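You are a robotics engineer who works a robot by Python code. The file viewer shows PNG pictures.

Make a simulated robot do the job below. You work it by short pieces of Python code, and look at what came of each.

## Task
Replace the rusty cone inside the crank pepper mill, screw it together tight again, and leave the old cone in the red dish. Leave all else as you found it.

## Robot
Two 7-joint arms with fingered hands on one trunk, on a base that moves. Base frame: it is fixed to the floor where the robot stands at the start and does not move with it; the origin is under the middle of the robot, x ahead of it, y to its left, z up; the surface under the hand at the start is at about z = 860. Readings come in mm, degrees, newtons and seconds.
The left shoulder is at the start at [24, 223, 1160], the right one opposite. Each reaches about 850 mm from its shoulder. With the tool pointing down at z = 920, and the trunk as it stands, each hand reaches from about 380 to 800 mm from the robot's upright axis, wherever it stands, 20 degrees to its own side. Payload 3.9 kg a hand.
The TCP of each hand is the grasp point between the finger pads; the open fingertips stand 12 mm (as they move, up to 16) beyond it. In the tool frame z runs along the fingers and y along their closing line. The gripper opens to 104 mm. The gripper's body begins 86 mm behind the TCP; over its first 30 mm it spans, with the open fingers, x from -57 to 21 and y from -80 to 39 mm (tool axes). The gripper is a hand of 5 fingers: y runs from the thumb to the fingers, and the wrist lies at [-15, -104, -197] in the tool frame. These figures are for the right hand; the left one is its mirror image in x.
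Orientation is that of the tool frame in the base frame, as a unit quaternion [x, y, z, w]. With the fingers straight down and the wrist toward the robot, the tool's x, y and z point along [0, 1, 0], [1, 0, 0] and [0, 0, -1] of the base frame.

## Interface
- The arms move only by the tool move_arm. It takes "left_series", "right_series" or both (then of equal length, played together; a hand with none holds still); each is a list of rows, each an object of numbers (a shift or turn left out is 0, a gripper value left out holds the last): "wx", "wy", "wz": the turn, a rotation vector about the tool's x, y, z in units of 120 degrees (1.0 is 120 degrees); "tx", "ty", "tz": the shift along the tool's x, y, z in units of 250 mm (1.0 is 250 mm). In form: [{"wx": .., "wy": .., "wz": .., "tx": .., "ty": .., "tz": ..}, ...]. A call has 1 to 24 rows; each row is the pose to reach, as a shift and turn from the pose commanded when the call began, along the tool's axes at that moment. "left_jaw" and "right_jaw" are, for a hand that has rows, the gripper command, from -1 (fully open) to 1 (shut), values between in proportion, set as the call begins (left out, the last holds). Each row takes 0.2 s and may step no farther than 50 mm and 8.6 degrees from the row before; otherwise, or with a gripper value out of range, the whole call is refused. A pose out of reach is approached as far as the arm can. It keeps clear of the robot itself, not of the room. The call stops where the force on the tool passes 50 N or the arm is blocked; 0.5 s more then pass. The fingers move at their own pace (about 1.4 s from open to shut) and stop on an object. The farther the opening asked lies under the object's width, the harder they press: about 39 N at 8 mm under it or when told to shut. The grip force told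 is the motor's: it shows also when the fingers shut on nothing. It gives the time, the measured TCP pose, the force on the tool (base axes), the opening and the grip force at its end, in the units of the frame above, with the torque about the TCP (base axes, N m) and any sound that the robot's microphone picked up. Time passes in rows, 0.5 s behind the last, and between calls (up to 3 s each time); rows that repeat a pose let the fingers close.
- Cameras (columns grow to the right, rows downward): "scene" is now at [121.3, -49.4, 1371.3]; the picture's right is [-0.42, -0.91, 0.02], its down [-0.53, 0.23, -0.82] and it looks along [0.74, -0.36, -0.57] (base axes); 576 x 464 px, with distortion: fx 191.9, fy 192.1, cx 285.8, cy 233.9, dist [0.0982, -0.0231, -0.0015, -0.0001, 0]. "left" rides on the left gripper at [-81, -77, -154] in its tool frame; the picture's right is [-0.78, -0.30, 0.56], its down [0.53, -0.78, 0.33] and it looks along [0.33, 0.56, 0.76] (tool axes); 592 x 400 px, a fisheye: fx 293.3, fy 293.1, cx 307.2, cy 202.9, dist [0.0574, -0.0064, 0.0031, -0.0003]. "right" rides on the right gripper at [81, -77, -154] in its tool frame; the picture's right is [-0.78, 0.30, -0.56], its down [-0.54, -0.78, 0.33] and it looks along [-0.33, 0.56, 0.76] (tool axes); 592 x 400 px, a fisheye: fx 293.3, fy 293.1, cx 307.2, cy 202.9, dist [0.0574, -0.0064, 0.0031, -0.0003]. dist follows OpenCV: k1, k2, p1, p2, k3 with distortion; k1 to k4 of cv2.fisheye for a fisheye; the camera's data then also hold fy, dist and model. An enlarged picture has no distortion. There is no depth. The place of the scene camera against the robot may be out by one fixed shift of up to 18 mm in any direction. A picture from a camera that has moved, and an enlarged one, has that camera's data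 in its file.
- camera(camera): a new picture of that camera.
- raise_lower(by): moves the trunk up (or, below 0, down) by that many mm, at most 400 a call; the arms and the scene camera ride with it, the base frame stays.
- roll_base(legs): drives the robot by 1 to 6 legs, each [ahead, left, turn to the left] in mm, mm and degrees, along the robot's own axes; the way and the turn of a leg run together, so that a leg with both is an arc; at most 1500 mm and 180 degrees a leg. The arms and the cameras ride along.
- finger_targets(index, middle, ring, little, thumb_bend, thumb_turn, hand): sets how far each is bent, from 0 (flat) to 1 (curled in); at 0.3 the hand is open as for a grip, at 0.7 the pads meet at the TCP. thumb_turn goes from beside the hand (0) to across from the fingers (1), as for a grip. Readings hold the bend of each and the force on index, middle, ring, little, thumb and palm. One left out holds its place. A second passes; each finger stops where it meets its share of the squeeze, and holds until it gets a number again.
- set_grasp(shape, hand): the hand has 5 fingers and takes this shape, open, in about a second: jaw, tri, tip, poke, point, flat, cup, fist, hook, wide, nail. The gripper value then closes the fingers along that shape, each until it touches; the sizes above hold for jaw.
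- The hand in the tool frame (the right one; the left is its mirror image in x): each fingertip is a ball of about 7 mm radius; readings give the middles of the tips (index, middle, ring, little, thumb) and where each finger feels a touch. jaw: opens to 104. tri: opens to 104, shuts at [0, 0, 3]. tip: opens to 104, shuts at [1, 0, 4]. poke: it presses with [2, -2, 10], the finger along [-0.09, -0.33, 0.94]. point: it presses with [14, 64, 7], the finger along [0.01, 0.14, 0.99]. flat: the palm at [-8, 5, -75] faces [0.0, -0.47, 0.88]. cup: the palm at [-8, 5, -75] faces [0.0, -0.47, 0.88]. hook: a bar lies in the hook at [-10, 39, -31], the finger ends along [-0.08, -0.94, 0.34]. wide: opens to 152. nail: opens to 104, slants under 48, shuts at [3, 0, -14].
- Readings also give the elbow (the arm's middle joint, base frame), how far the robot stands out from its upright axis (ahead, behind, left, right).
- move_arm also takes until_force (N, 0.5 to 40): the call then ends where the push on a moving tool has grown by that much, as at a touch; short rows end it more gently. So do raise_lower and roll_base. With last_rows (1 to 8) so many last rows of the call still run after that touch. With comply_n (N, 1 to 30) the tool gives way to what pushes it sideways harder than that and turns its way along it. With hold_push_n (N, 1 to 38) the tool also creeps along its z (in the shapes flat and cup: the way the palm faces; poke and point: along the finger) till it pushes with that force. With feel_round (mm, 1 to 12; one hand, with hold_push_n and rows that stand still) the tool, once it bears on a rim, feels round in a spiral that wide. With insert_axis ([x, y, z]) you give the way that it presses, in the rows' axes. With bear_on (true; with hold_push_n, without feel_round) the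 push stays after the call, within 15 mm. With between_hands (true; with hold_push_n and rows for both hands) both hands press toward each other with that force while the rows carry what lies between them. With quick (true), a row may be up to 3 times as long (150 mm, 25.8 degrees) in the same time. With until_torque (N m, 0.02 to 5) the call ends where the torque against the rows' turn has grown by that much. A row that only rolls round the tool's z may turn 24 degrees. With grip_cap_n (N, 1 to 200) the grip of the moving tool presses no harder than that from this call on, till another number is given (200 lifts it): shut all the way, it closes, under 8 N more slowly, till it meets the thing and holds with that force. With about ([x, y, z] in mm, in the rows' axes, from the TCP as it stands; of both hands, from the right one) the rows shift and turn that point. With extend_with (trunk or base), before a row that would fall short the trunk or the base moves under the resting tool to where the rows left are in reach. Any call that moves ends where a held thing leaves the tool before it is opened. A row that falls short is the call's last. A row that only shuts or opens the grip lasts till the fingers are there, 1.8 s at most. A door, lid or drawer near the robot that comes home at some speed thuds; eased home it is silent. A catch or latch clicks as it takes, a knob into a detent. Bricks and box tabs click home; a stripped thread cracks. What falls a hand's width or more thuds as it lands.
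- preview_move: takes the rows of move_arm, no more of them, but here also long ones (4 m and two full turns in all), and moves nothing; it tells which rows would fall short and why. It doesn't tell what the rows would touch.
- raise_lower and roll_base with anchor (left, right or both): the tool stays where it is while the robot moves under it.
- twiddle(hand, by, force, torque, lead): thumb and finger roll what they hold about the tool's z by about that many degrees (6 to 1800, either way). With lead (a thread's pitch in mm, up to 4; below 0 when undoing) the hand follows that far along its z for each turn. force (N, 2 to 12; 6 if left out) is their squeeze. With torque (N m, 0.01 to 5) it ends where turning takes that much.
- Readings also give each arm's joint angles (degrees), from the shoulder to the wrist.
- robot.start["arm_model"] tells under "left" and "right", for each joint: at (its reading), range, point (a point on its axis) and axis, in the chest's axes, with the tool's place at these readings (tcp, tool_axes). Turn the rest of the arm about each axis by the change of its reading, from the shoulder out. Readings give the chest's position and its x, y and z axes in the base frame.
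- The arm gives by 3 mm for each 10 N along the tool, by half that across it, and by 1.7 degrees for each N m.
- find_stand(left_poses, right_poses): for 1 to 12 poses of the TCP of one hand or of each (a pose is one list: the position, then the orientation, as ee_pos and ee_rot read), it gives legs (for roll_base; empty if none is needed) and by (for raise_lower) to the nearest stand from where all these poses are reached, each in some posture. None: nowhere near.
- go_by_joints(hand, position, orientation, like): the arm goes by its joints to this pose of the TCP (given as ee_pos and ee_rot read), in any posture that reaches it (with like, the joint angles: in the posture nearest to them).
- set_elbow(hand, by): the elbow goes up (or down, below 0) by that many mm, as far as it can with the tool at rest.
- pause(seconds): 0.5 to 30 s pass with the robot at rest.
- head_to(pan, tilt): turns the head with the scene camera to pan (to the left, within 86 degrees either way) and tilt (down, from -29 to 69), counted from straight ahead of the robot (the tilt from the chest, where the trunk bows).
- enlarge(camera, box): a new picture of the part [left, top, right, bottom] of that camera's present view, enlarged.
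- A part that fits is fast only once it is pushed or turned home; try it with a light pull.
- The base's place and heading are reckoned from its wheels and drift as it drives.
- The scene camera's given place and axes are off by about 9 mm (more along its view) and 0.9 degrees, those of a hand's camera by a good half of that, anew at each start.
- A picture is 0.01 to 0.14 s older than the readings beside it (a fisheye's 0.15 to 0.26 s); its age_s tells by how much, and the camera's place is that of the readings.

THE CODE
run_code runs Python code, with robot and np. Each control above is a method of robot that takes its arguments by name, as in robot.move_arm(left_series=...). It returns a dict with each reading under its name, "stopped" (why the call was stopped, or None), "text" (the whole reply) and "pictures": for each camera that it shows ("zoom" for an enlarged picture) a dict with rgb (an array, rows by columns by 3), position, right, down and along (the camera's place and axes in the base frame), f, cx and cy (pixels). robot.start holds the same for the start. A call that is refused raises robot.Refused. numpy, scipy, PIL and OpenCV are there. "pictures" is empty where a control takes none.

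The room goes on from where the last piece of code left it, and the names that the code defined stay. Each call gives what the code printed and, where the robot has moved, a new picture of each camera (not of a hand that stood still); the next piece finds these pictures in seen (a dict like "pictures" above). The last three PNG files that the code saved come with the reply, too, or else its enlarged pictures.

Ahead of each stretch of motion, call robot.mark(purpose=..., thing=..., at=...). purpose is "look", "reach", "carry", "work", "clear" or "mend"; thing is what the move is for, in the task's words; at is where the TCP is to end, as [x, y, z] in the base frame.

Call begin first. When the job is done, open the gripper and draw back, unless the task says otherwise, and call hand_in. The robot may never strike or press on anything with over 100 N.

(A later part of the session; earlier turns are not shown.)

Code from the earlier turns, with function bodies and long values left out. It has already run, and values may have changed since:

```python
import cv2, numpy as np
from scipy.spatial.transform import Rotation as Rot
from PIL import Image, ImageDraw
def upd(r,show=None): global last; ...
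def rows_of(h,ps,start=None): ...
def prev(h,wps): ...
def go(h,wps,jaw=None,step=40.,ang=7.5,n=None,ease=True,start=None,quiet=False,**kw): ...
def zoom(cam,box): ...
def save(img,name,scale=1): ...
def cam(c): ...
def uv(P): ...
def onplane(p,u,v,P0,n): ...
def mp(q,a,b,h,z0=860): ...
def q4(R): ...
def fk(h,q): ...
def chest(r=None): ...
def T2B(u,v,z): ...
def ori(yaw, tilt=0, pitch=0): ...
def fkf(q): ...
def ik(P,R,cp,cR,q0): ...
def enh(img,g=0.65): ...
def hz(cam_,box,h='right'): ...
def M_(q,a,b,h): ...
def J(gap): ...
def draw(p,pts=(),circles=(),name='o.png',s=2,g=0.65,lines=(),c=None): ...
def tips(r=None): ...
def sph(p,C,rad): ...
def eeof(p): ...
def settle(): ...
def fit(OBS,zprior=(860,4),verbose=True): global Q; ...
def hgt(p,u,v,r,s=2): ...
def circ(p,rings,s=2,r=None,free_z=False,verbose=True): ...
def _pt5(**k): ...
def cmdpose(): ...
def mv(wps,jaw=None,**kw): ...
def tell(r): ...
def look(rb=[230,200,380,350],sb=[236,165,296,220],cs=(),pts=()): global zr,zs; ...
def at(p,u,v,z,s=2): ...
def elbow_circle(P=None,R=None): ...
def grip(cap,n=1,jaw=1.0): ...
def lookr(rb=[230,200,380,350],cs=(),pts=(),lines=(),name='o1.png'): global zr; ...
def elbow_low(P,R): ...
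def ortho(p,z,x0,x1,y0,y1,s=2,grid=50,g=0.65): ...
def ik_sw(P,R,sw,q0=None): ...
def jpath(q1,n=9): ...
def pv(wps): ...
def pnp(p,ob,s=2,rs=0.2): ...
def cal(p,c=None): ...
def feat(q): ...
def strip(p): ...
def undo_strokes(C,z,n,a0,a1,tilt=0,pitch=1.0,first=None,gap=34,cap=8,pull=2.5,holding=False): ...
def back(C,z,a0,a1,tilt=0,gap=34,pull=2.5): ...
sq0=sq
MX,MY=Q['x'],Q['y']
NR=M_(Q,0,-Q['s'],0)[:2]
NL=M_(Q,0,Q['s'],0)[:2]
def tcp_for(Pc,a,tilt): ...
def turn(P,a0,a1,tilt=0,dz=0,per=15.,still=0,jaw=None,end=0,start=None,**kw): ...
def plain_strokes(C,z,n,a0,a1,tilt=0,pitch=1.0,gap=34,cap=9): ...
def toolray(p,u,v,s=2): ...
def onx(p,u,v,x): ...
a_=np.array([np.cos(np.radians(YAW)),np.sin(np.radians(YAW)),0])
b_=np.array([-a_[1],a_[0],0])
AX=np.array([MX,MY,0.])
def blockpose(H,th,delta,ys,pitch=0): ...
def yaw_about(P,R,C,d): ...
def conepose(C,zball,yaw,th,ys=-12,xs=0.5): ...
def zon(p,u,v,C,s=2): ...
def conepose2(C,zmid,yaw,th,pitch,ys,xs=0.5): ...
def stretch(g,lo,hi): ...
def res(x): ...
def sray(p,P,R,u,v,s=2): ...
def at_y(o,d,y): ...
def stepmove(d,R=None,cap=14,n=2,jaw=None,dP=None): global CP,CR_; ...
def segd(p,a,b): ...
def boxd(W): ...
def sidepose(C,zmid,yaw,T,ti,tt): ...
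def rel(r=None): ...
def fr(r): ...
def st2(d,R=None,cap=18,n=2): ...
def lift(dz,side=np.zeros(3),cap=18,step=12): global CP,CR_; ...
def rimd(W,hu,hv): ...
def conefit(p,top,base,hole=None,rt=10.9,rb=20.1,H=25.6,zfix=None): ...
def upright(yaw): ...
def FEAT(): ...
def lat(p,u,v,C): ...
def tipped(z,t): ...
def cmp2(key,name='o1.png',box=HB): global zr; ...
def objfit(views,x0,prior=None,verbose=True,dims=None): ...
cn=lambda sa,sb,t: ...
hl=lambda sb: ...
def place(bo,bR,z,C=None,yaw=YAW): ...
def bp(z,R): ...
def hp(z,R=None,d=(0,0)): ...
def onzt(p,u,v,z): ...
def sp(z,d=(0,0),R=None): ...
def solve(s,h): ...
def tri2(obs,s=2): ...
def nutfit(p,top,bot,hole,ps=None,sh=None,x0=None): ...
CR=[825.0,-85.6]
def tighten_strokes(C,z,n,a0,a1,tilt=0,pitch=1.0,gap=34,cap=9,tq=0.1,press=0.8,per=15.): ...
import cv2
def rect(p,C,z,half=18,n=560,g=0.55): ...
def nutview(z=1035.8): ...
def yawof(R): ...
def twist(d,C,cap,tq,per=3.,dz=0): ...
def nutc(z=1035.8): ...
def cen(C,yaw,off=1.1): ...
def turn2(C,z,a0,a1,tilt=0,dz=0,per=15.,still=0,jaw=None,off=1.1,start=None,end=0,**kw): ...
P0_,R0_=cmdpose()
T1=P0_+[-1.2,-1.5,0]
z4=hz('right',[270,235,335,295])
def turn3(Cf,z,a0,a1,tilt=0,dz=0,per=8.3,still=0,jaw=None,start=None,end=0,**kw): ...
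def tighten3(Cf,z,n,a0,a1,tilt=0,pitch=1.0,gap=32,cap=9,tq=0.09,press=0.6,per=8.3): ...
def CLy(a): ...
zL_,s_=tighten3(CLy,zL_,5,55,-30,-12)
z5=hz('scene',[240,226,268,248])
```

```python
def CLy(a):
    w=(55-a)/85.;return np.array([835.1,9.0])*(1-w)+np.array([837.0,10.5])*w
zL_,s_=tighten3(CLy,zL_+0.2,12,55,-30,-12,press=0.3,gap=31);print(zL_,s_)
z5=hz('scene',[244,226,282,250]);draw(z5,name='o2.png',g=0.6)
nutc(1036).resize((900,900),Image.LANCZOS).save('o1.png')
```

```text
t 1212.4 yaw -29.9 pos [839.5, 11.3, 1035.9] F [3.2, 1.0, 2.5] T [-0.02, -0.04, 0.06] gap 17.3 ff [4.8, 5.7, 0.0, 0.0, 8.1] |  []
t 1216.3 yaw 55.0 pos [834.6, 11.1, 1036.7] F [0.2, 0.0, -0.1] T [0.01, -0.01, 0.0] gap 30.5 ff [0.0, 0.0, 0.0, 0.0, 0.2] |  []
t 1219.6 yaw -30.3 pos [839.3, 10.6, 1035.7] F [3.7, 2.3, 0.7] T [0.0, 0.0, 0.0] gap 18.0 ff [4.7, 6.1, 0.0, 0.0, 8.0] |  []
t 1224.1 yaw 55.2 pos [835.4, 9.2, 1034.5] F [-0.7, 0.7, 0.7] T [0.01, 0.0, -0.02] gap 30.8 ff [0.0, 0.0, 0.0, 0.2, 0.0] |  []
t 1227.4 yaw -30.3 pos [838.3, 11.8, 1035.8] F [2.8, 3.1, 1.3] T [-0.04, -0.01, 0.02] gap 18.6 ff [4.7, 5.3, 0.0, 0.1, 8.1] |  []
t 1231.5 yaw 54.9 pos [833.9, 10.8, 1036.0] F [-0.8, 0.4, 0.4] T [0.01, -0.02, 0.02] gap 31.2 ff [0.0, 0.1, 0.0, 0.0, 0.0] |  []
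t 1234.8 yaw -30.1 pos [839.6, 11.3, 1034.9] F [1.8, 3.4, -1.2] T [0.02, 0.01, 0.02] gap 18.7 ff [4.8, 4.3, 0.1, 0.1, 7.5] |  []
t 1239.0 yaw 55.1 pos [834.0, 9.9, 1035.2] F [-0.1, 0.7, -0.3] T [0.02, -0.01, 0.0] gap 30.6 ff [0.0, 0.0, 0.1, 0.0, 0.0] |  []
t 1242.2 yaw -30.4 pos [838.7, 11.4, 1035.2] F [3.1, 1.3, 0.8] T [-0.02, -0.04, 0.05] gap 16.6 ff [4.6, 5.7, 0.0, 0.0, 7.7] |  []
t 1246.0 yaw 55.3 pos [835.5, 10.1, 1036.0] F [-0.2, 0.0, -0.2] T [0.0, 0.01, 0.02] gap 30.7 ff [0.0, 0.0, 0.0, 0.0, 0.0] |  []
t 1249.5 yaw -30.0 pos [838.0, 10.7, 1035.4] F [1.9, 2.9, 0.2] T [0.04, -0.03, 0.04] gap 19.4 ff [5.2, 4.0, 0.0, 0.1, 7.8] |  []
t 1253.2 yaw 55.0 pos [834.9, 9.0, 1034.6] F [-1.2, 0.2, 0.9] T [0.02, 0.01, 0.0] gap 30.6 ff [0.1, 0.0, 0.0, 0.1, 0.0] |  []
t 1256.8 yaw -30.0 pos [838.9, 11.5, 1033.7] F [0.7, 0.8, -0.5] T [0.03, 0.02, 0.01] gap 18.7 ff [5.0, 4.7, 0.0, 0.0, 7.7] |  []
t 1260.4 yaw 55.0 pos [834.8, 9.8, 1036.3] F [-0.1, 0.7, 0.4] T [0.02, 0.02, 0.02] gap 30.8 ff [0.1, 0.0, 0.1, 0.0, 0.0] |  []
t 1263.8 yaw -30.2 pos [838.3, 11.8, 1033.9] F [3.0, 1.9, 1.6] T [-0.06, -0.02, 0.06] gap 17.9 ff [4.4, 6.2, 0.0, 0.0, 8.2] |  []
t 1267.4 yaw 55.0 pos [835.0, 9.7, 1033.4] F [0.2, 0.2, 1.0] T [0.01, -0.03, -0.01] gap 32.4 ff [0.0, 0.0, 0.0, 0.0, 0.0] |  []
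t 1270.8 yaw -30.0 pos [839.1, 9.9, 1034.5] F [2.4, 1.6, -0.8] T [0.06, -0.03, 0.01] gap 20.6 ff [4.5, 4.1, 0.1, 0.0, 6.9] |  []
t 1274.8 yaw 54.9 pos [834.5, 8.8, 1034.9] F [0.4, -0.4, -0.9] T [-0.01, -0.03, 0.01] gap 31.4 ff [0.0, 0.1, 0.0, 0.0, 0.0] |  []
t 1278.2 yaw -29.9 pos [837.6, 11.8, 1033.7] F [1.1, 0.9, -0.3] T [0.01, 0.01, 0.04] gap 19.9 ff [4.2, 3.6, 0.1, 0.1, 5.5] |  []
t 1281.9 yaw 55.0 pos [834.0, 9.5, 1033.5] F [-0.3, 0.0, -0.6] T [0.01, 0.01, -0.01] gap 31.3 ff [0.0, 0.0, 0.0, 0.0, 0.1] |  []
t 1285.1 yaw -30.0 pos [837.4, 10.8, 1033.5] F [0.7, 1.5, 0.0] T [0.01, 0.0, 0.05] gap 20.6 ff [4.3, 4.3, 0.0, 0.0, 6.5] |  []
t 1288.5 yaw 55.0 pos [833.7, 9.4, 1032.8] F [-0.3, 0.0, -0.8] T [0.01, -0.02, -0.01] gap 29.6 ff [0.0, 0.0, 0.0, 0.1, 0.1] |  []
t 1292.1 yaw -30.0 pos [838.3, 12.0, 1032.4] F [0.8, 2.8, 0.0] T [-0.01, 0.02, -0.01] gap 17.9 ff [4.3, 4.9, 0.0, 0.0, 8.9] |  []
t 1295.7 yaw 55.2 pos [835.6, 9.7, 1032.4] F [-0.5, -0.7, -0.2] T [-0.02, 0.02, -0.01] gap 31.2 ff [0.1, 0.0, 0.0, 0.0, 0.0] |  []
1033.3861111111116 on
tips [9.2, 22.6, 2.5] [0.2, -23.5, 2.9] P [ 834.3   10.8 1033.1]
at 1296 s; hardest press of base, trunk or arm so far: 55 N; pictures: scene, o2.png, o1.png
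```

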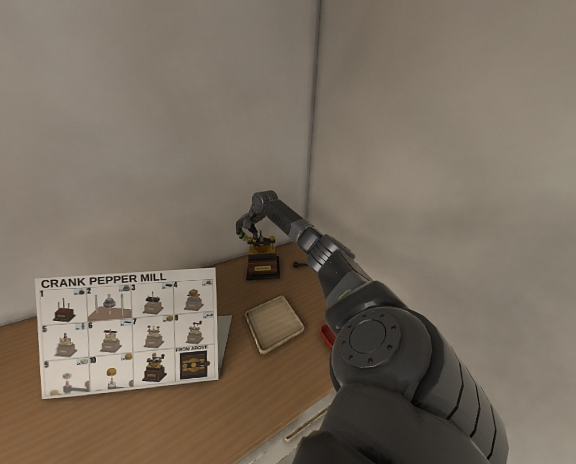

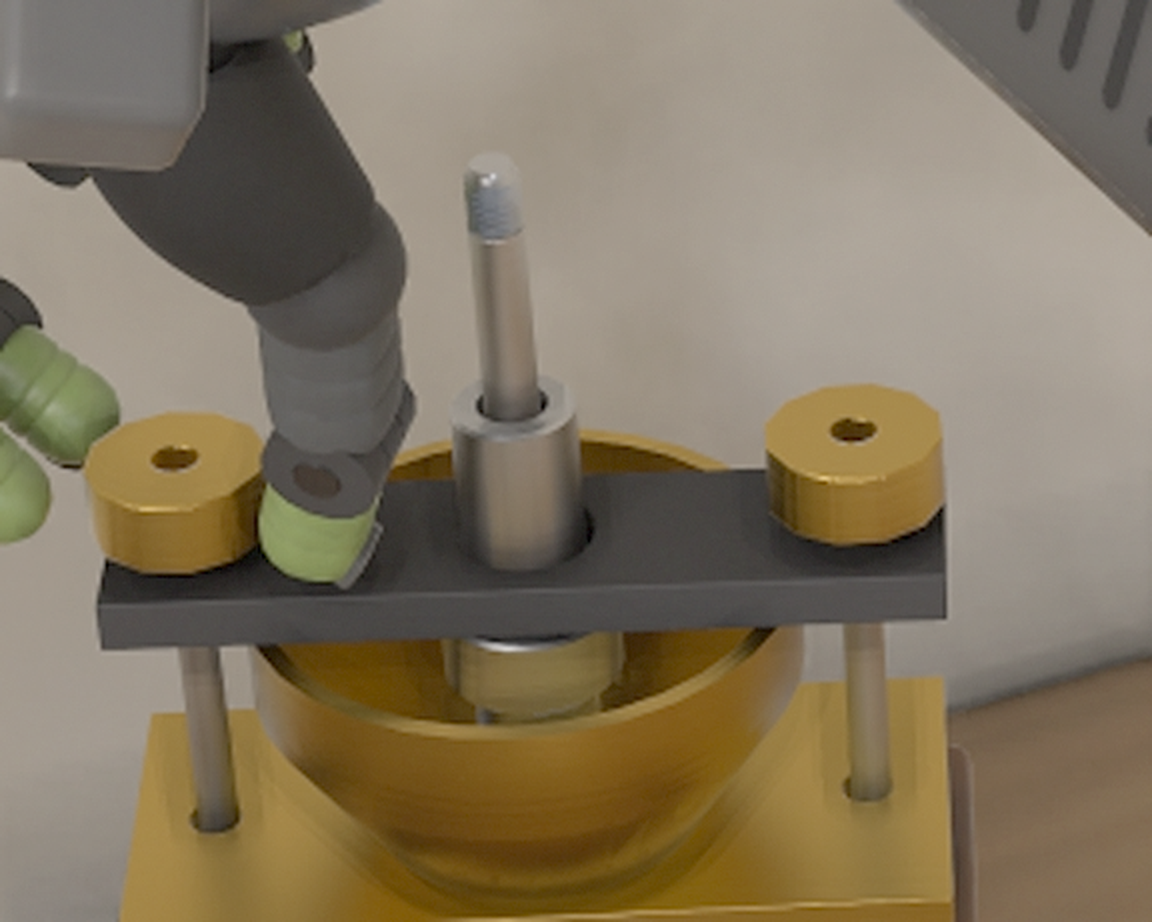

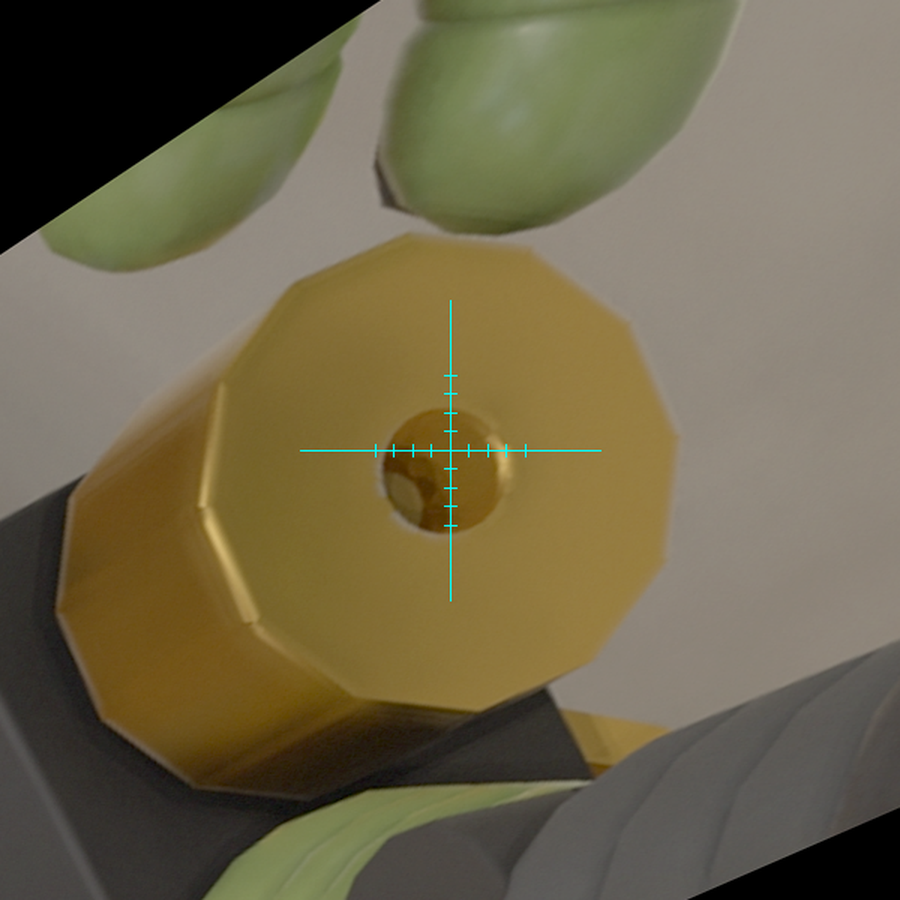

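```python
print('L',zon(z5,174,458,NL),'R',zon(z5,853,429,NR),'plate corners',zon(z5,152,714,np.r_[MX,MY]+29*a_[:2]+60*b_[:2]),zon(z5,945,677,np.r_[MX,MY]+29*a_[:2]-60*b_[:2]))
print('bridge front top',zon(z5,99,604,np.r_[MX,MY]-14.8*a_[:2]+59.2*b_[:2]),zon(z5,945,572,np.r_[MX,MY]-14.8*a_[:2]-60.8*b_[:2]))
zL_,s_=tighten3(CLy,1033.6,1,55,-30,-12,press=0.1,gap=31,cap=14,tq=0.12,per=7);print(zL_,s_)
z5=hz('scene',[244,226,282,250]);draw(z5,name='o2.png',g=0.6)
nutc(1036).resize((900,900),Image.LANCZOS).save('o1.png')
```

```text
L (np.float64(1034.7), np.float64(4.8)) R (np.float64(1034.8), np.float64(5.4)) plate corners (np.float64(970.6), np.float64(1.7)) (np.float64(970.9), np.float64(1.7))
bridge front top (np.float64(1020.3), np.float64(9.4)) (np.float64(1019.6), np.float64(1.0))
t 1299.4 yaw -29.9 pos [838.5, 11.5, 1034.3] F [2.1, 1.1, 0.4] T [-0.02, -0.05, 0.07] gap 16.0 ff [8.0, 8.9, 0.0, 0.1, 13.7] |  []
t 1303.1 yaw 55.1 pos [834.6, 10.4, 1033.4] F [0.5, 0.3, -0.2] T [0.03, 0.02, 0.0] gap 30.4 ff [0.0, 0.0, 0.1, 0.1, 0.0] |  []
1033.3638888888888 on
tips [8.7, 21.8, 4.1] [0.3, -24.5, 3.5] P [ 834.4   11.4 1033.7]
at 1303 s; hardest press of base, trunk or arm so far: 55 N; pictures: scene, o2.png, o1.png
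```

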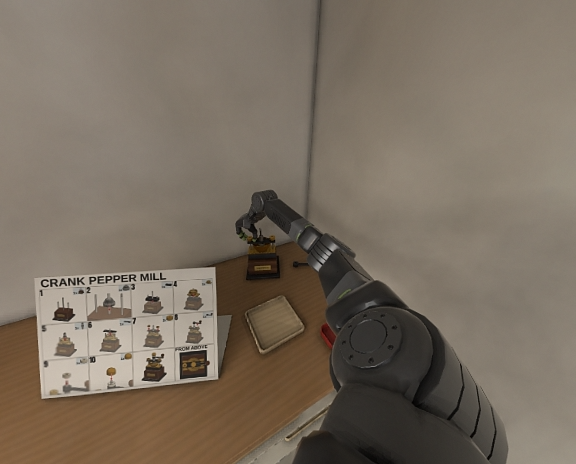

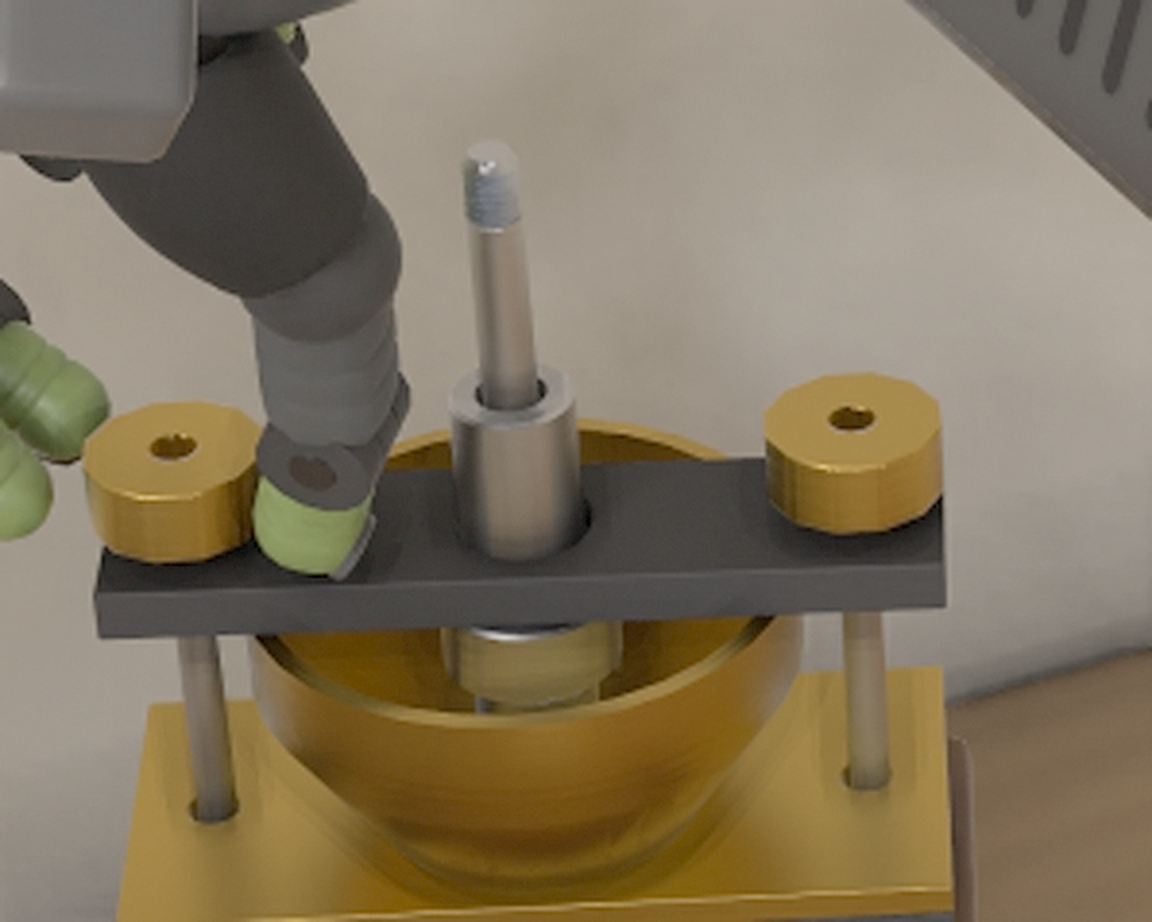

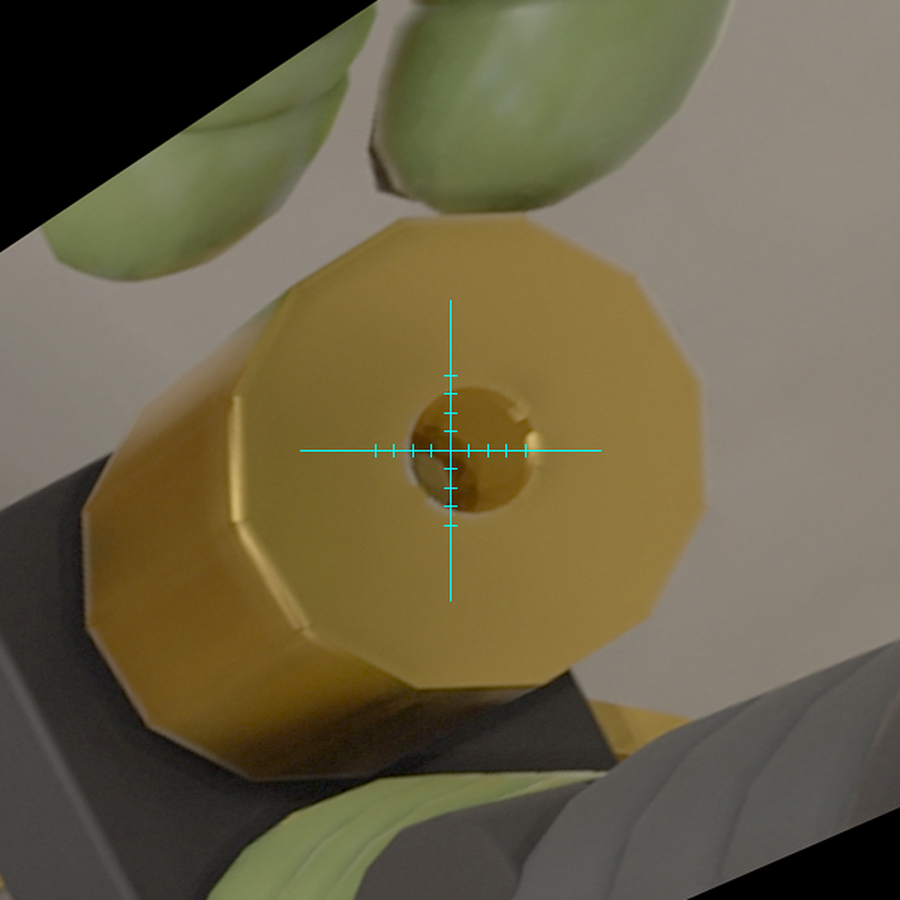

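```python
r,st=turn3(CLy,1033.5,55,-30,-12,dz=-0.2,per=5.5,still=2,jaw=1.0,grip_cap_n=16,until_torque=0.15)
print([l for l in r['text'].split('\n') if not l.startswith(('left','right_'))])
nutc(1035.8).resize((900,900),Image.LANCZOS).save('o1.png');print(r['right_fingertips'])
```

```text
t 1308.2 yaw 4.9 pos [835.6, 15.0, 1032.7] F [-0.3, 3.8, -0.3] T [0.04, -0.02, 0.12] gap 17.2 ff [7.4, 9.2, 0.0, 0.0, 13.6] | stopped in row 12 (right hand): the torque grew by the amoun []
['time: 1308.2', "right joints allow a turn about the tool's z of: [60.0, -60.0]", 'trunk travel left (down, up): [-390.0, 2.0]', 'robot x, y, heading: [11.0, 9.6, 49.4]', 'stands out: [596.0, 301.0, 430.0, 673.0]', 'chest position: [-7.1, -12.9, 1275.9]', 'chest axes: [[0.6505, 0.7595, -0.0026], [-0.7595, 0.6505, 0.0016], [0.0029, 0.0009, 1.0]]', 'head pan, tilt: [-60.1, 32.0]', 'hardest press of base, trunk or arm so far: 55 N', 'stops so far: 1', 'stopped in row 12 (right hand): the torque grew by the amount asked; the commanded pose is now the measured one']
tips [9.3, 12.3, 3.6] [-1.1, -16.0, 1.9] P [ 835.5   13.8 1031. ]
[[9.3, 12.3, 3.6], [-8.9, 18.0, 3.4], [-24.1, -4.0, -65.0], [-37.2, -5.4, -69.5], [-1.1, -16.0, 1.9]]
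at 1308 s; hardest press of base, trunk or arm so far: 55 N; pictures: scene, right, o1.png
```

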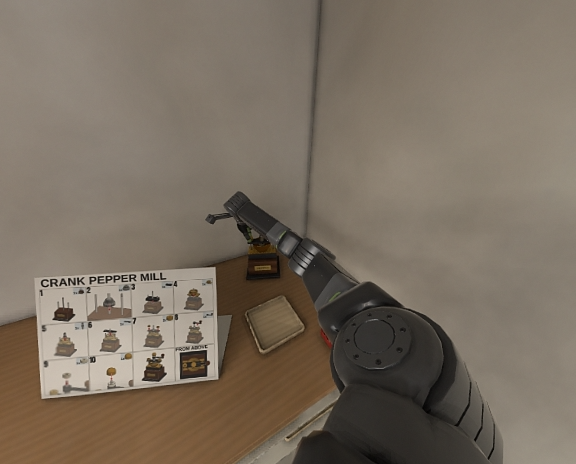

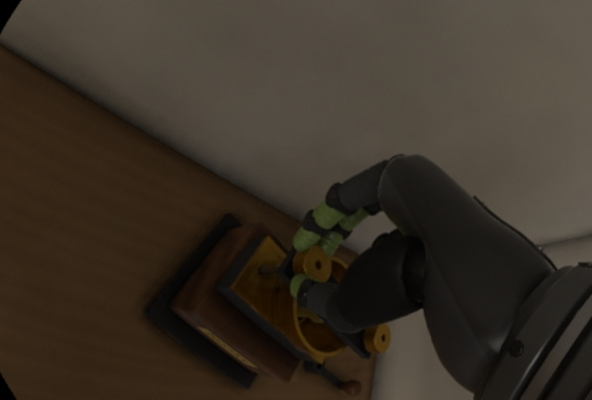

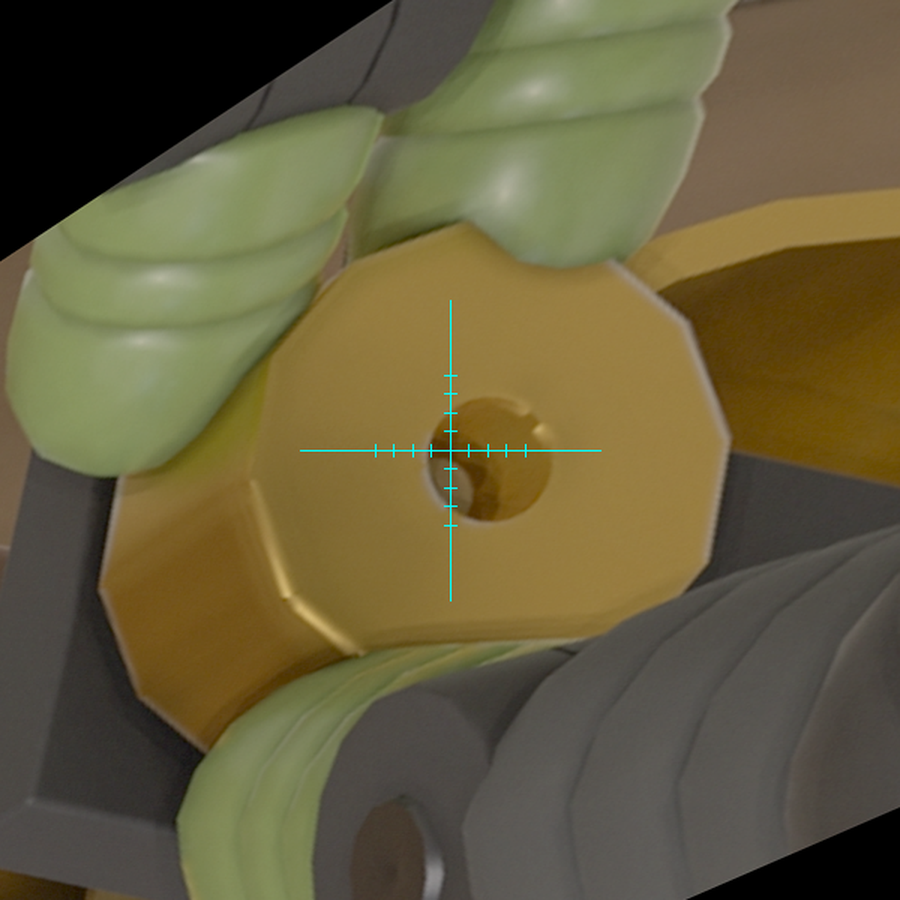

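```python
robot.mark(purpose='clear',thing='left thumb nut',at=[835,5,1100])
Pt,Rt=tcp_for([*CLy(5),1033.5],5,-12)
r=mv([(Pt,Rt)],jaw=J(34),n=2,grip_cap_n=16)
robot.mark(purpose='reach',thing='right thumb nut',at=[825,-86,1033.5])
Cc=cen(CR,30,0.6)
wp=[(Pt+[0,0,20],Rt),(Pt+[0,2,50],Rt),(np.array([833,0,1103.]),ori(9,-9)),(np.array([828,-45,1110.]),ori(19,-4)),(np.r_[Cc+[0,1],1098],ori(28)),(np.r_[Cc,1070],ori(30)),(np.r_[Cc,1050],ori(30))]
pv(wp);r=mv(wp,step=16,grip_cap_n=200)
r=mv([(np.r_[Cc,1033.5],ori(30))],step=5,until_force=4)
z5=hz('scene',[244,226,282,250]);draw(z5,name='o2.png',g=0.6)
nutc(1035.8).resize((900,900),Image.LANCZOS).save('o1.png')
```

```text
t 1309.0 stopped: None
right pos [834.8, 10.8, 1032.9] y [0.996, 0.084, -0.002] z [0.016, -0.204, -0.979] F [-0.8, 1.7, 0.1] T [0.01, -0.01, 0.02] gap 22.8 grip 0.1 ff [0.7, 0.0, 0.0, 0.0, 0.0, 0.0]
   joints [53.6, 50.6, -25.3, 59.8, 22.6, -80.1, 29.9] elbow [490.8, -151.4, 1163.9]
   settled [ 836.1   10.  1033.6] elbow uv [ 425. -288. 1164.] tips [8.2, 17.0, 4.4] [-1.1, -20.5, 2.7]
    ["right joints allow a turn about the tool's z of: [50.0, -60.0]", 'hardest press of base, trunk or arm so far: 55 N', 'stops so far: 1']
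every row is in reach
t 1312.7 stopped: None
right pos [824.5, -86.0, 1049.2] y [0.865, 0.502, -0.003] z [-0.003, -0.001, -1.0] F [-0.1, -0.3, 0.5] T [-0.02, -0.03, 0.02] gap 34.0 grip 0.0 ff [0.0, 0.0, 0.1, 0.1, 0.1, 0.0]
   joints [30.8, 66.6, -1.7, 64.0, 60.1, -69.9, -4.9] elbow [465.7, -259.9, 1172.2]
   settled [ 824.4  -85.6 1050.3] elbow uv [ 369. -385. 1172.] tips [8.8, 23.9, 3.9] [0.5, -24.6, 2.9]
    ["right joints allow a turn about the tool's z of: [110.0, -40.0]", 'hardest press of base, trunk or arm so far: 55 N', 'stops so far: 1']
t 1314.1 stopped: None
right pos [824.9, -85.9, 1032.3] y [0.865, 0.502, -0.003] z [-0.003, -0.001, -1.0] F [-0.4, 0.6, 0.0] T [-0.01, -0.01, 0.01] gap 34.0 grip 0.1 ff [0.1, 0.1, 0.1, 0.1, 0.1, 0.0]
   joints [28.9, 66.9, -3.2, 63.5, 61.6, -67.0, -4.6] elbow [464.0, -264.8, 1170.9]
   settled [ 825.3  -85.3 1032.8] elbow uv [ 366. -389. 1171.] tips [8.8, 23.9, 3.9] [0.5, -24.6, 2.9]
    ["right joints allow a turn about the tool's z of: [110.0, -40.0]", 'hardest press of base, trunk or arm so far: 55 N', 'stops so far: 1']
tips [8.8, 23.9, 3.9] [0.5, -24.6, 2.9] P [ 825.3  -85.3 1032.8]
at 1314 s; hardest press of base, trunk or arm so far: 55 N; pictures: scene, right, o2.png, o1.png
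```

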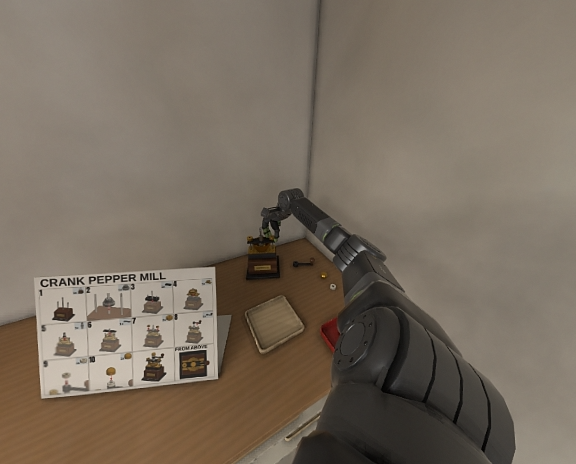

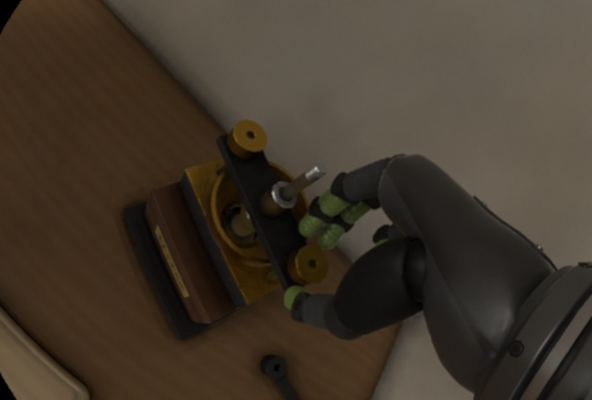

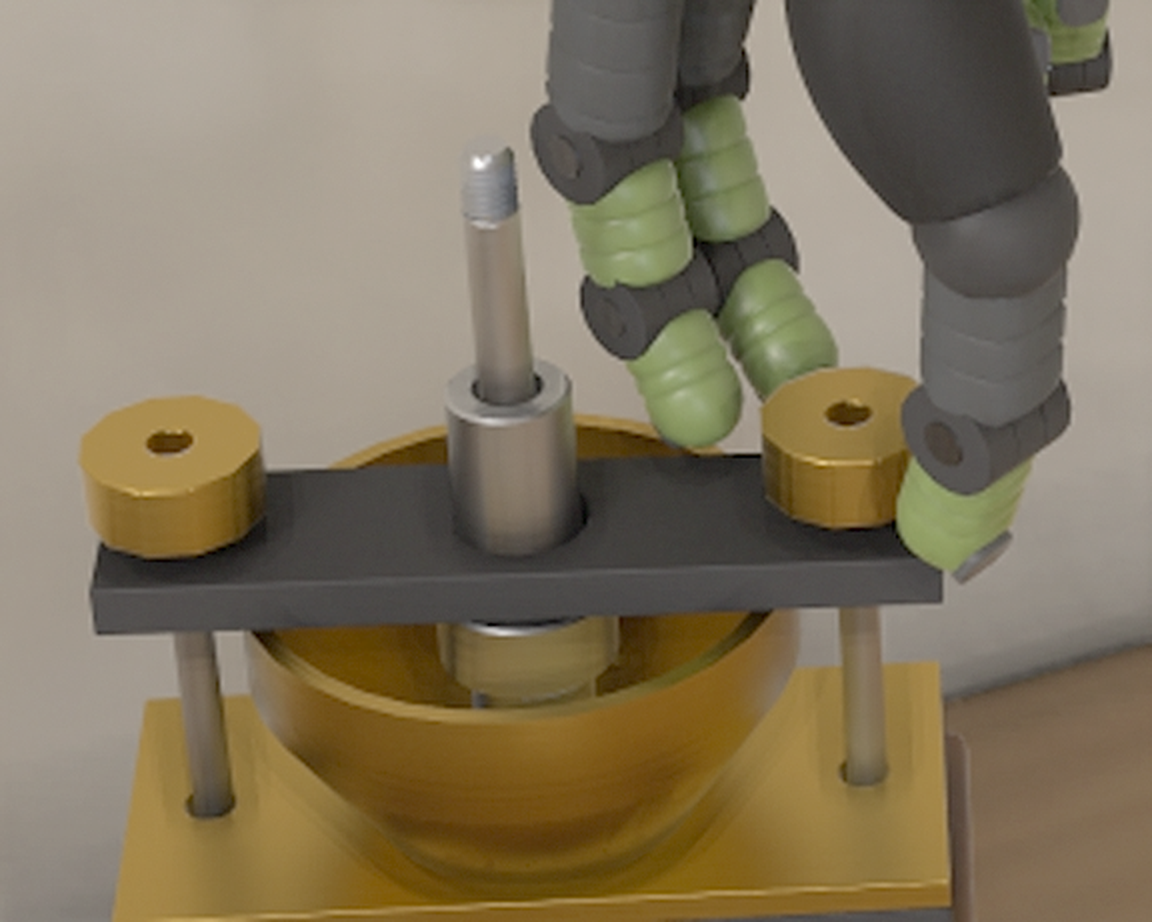

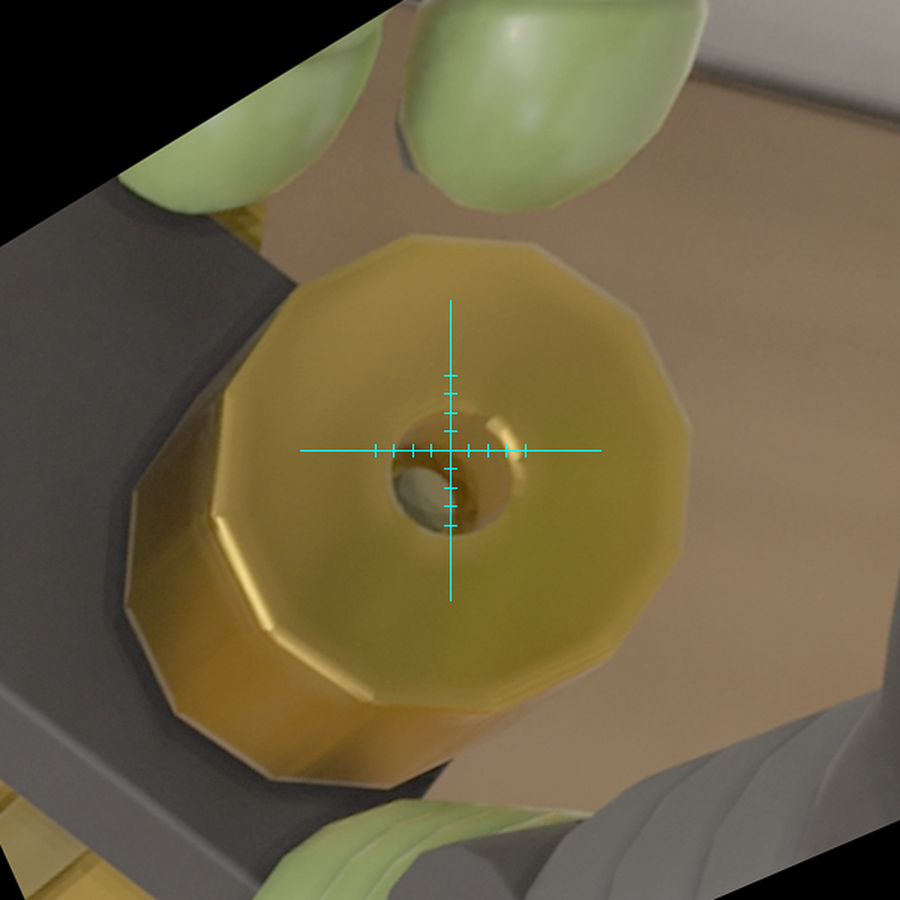

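```python
print('L',zon(z5,169,440,NL),'foot',zon(z5,210,804,NL),'R',zon(z5,848,412,NR),'foot',zon(z5,863,772,NR),'rod',zon(z5,487,146,AX))
ims=[];names=[]
for k in ['sw','sw2','sw3','sq','sq0','zN','zN2','znut0','zL','zcap','zw','zBw']:
    p_=globals()[k];print(k,p_.get('cam'),p_['f'],p_['position'],p_['rgb'].shape)
    im=Image.fromarray(enh(p_['rgb'],0.6)).resize((480,int(480*p_['rgb'].shape[0]/p_['rgb'].shape[1])));ImageDraw.Draw(im).text((5,5),k,fill=(255,0,0));ims.append(im)
W=Image.new('RGB',(4*480,3*480))
for i,im in enumerate(ims): W.paste(im,(i%4*480,i//4*480))
W.save('o1.png')
```

```text
L (np.float64(1034.9), np.float64(6.5)) foot (np.float64(971.5), np.float64(2.0)) R (np.float64(1034.9), np.float64(5.8)) foot (np.float64(971.9), np.float64(1.9)) rod (np.float64(1080.6), np.float64(8.3))
sw scene 602.6 [ 135.5   -1.8 1373.9] (461, 576, 3)
sw2 scene 570.3 [ 134.5   -2.5 1374.8] (461, 576, 3)
sw3 scene 931.8 [ 118.1  -21.  1491.4] (461, 576, 3)
sq scene 814.6 [ 119.3  -20.1 1490.2] (461, 576, 3)
sq0 scene 2217.9 [ 120.5  -21.3 1491. ] (461, 576, 3)
zN right 656.9 [ 827.6   25.2 1206.6] (592, 592, 3)
zN2 right 646.4 [ 827.6   25.2 1206.6] (592, 592, 3)
znut0 right 1053.3 [ 828.4   27.2 1187.3] (592, 592, 3)
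zL right 759.4 [ 824.5  144.7 1185.8] (592, 592, 3)
zcap right 1053.3 [ 721.2  -45.  1248.4] (592, 592, 3)
zw right 220.0 [ 527.4 -225.  1113.7] (592, 592, 3)
zBw right 782.7 [ 596.5  -41.  1304.6] (592, 592, 3)
at 1314 s; hardest press of base, trunk or arm so far: 55 N; pictures: o1.png
```

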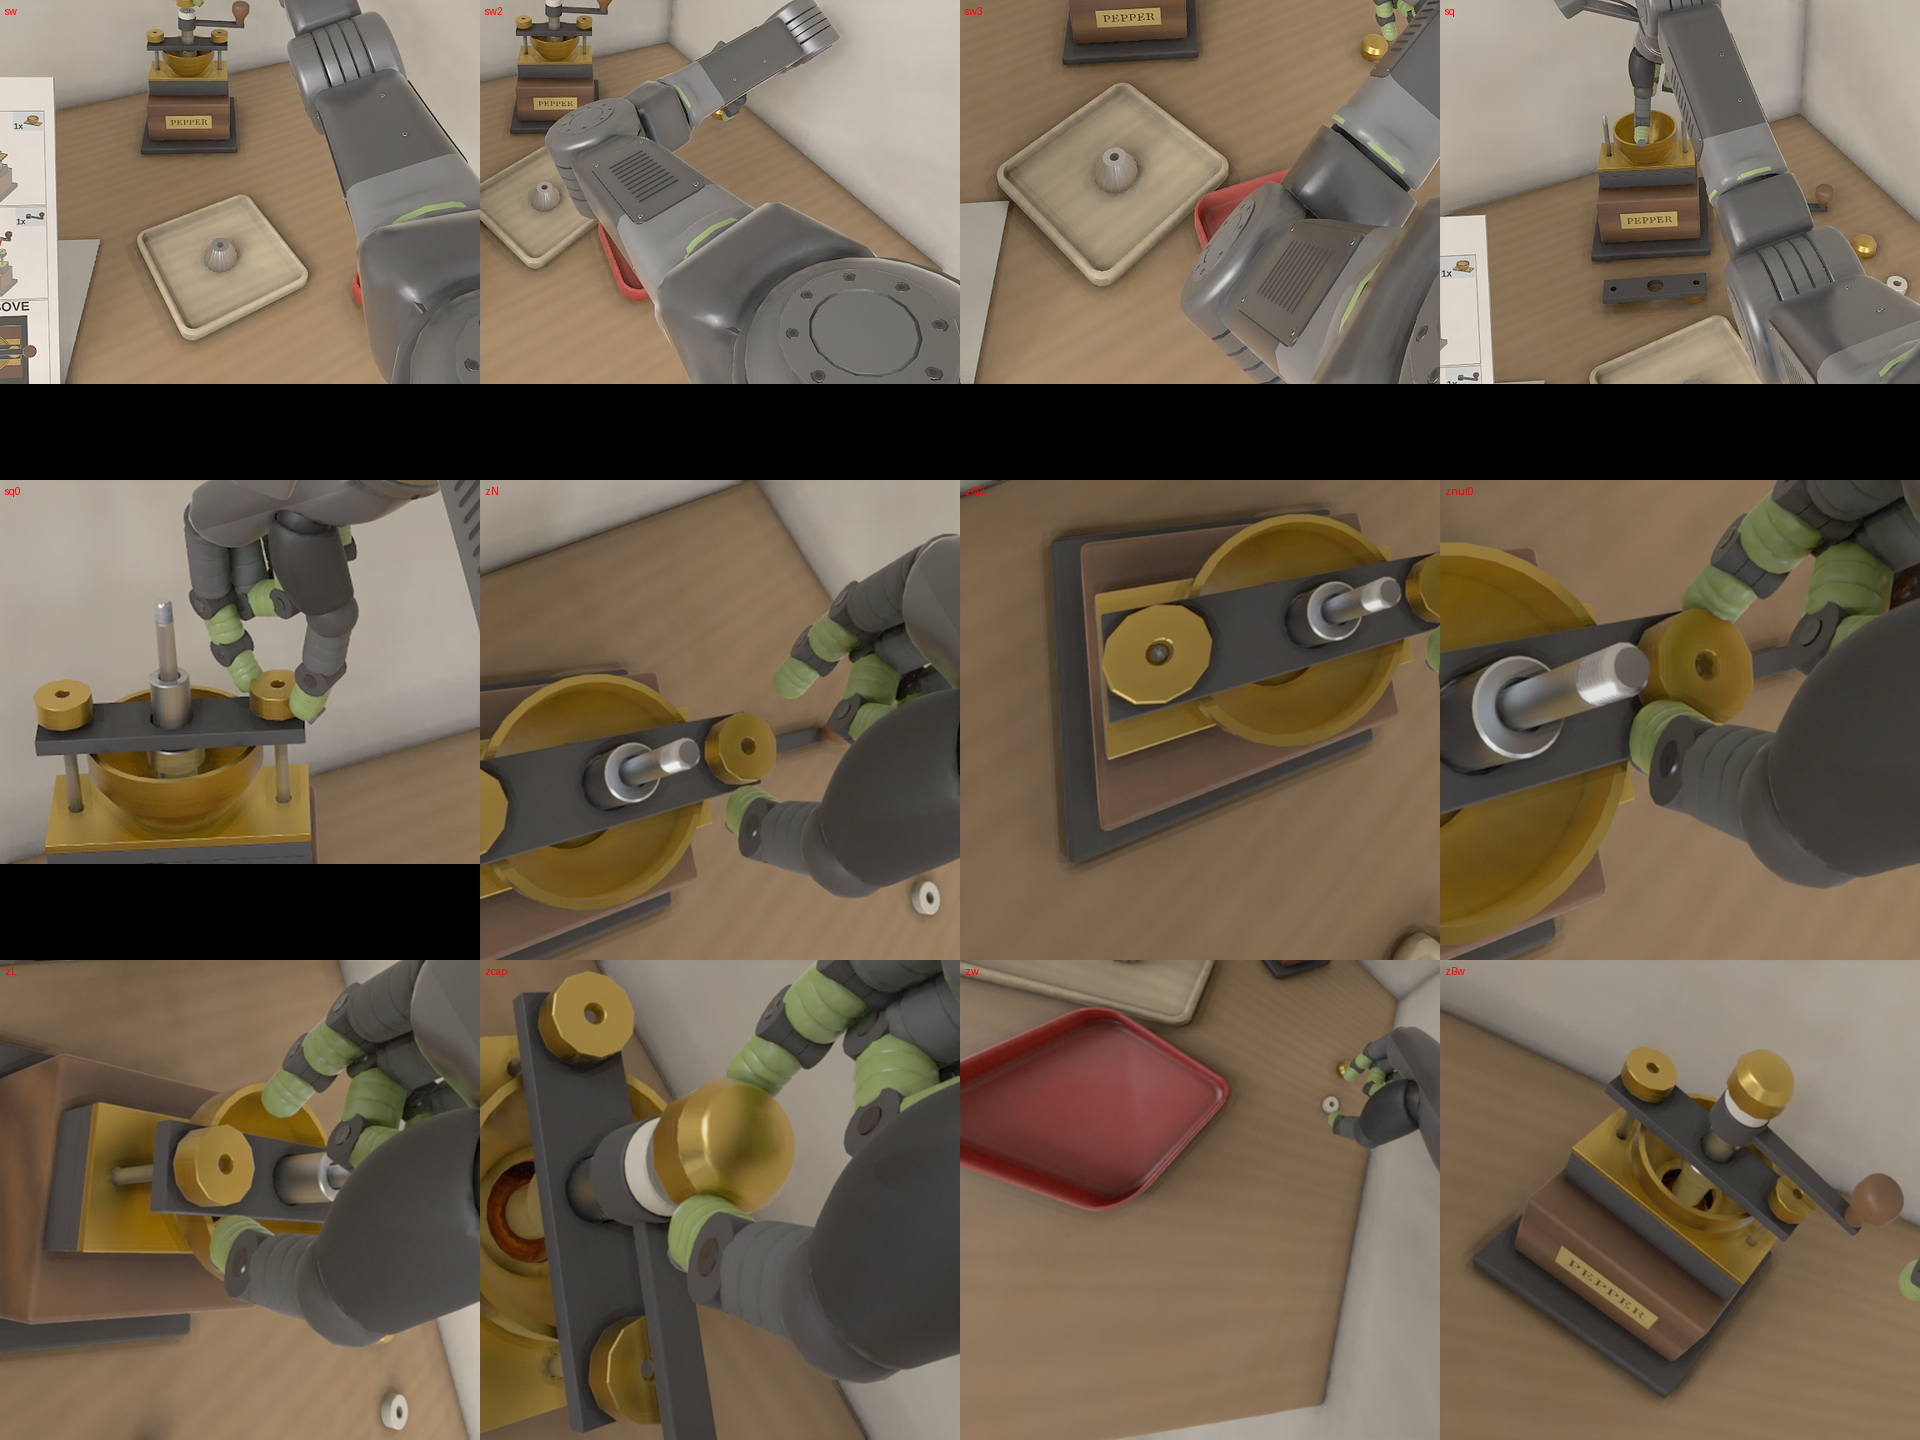

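```python
def warp_to(p,q):
    "picture p resampled into q's pixel grid (same camera axes assumed)"
    H,Wd=q['rgb'].shape[:2];u,v=np.meshgrid(np.arange(Wd),np.arange(H))
    x=(u-q['cx'])/q['f']*p['f']+p['cx'];y=(v-q['cy'])/q['f']*p['f']+p['cy']
    return cv2.remap(p['rgb'],x.astype(np.float32),y.astype(np.float32),cv2.INTER_CUBIC)
def shift(a,b,box,init=(0,0)):
    x0,y0,x1,y1=box;g=lambda i:cv2.GaussianBlur(np.log(i.astype(np.float32).mean(2)+8),(0,0),0.8)
    Mw=np.array([[1,0,x0+init[0]],[0,1,y0+init[1]]],np.float32)
    c,Mw=cv2.findTransformECC(g(a)[y0:y1,x0:x1].copy(),g(b),Mw,cv2.MOTION_TRANSLATION,(3,200,1e-6),None,1)
    return round(float(Mw[0,2]-x0),2),round(float(Mw[1,2]-y0),2),round(c,3)
zn=hz('scene',[244,214,292,258]);A=sq0['rgb'];B=warp_to(zn,sq0)
Image.fromarray(np.hstack([enh(A,0.6),enh(B,0.6)])).resize((1728,692),Image.LANCZOS).save('o1.png')
for nm,bx in dict(nutL=(36,236,118,300),holeL=(60,246,92,266),footL=(62,345,112,410),rod=(180,138,216,200),footR=(322,335,365,395),plateFL=(48,425,110,455),bridgeL=(36,305,80,335),bowl=(130,345,290,380)).items():
    try: print(nm,shift(A,B,bx,(0,3)))
    except Exception as e: print(nm,'x')
```

```text
nutL (1.64, 0.9, 0.984)
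holeL (1.29, 0.96, 0.992)
footL (0.72, 0.99, 0.987)
rod (0.41, 1.29, 0.834)
footR (0.49, 0.47, 0.964)
plateFL (0.65, 1.39, 0.979)
bridgeL (4.11, 0.19, 0.994)
bowl (0.95, 1.02, 0.963)
at 1314 s; hardest press of base, trunk or arm so far: 55 N; pictures: o1.png
```

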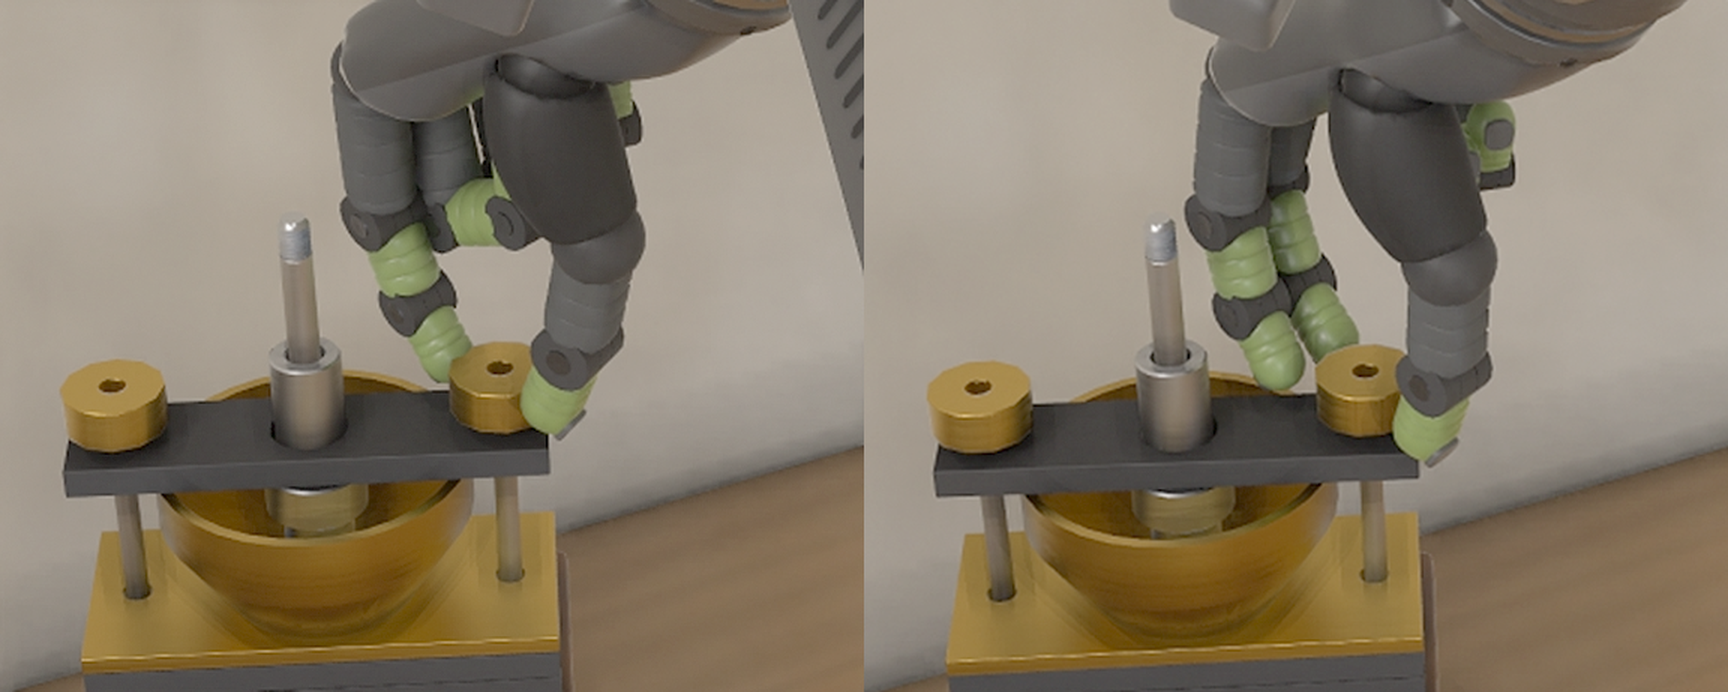

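```python
robot.mark(purpose='work',thing='right thumb nut',at=[825,-86,1033.3])
CRy=lambda a:cen([824.9,-85.9],a,1.2)
r,st=turn3(CRy,1033.5,30,-45,0,dz=-0.2,per=5,still=2,jaw=1.0,grip_cap_n=20,until_torque=0.2)
print([l for l in r['text'].split('\n') if not l.startswith(('left','right_','chest','robot x','stands','trunk','head'))])
z5=hz('scene',[244,226,282,250]);draw(z5,name='o2.png',g=0.6)
nutc(1035.8).resize((900,900),Image.LANCZOS).save('o1.png');print(r['right_fingertips'])
```

```text
t 1318.3 yaw -45.1 pos [824.6, -86.0, 1032.2] F [3.7, 0.9, -0.7] T [0.01, -0.03, 0.12] gap 15.9 ff [11.6, 9.8, 0.1, 0.0, 17.4] |  []
['time: 1318.3', "right joints allow a turn about the tool's z of: [30.0, -120.0]", 'hardest press of base, trunk or arm so far: 55 N', 'stops so far: 1']
tips [10.4, 15.0, 4.0] [-0.7, -16.2, 2.6] P [ 824.4  -87.1 1032.9]
[[10.4, 15.0, 4.0], [-9.3, 15.5, 4.0], [-26.0, -5.2, -65.6], [-37.4, -5.7, -69.3], [-0.7, -16.2, 2.6]]
at 1318 s; hardest press of base, trunk or arm so far: 55 N; pictures: scene, right, o2.png, o1.png
```

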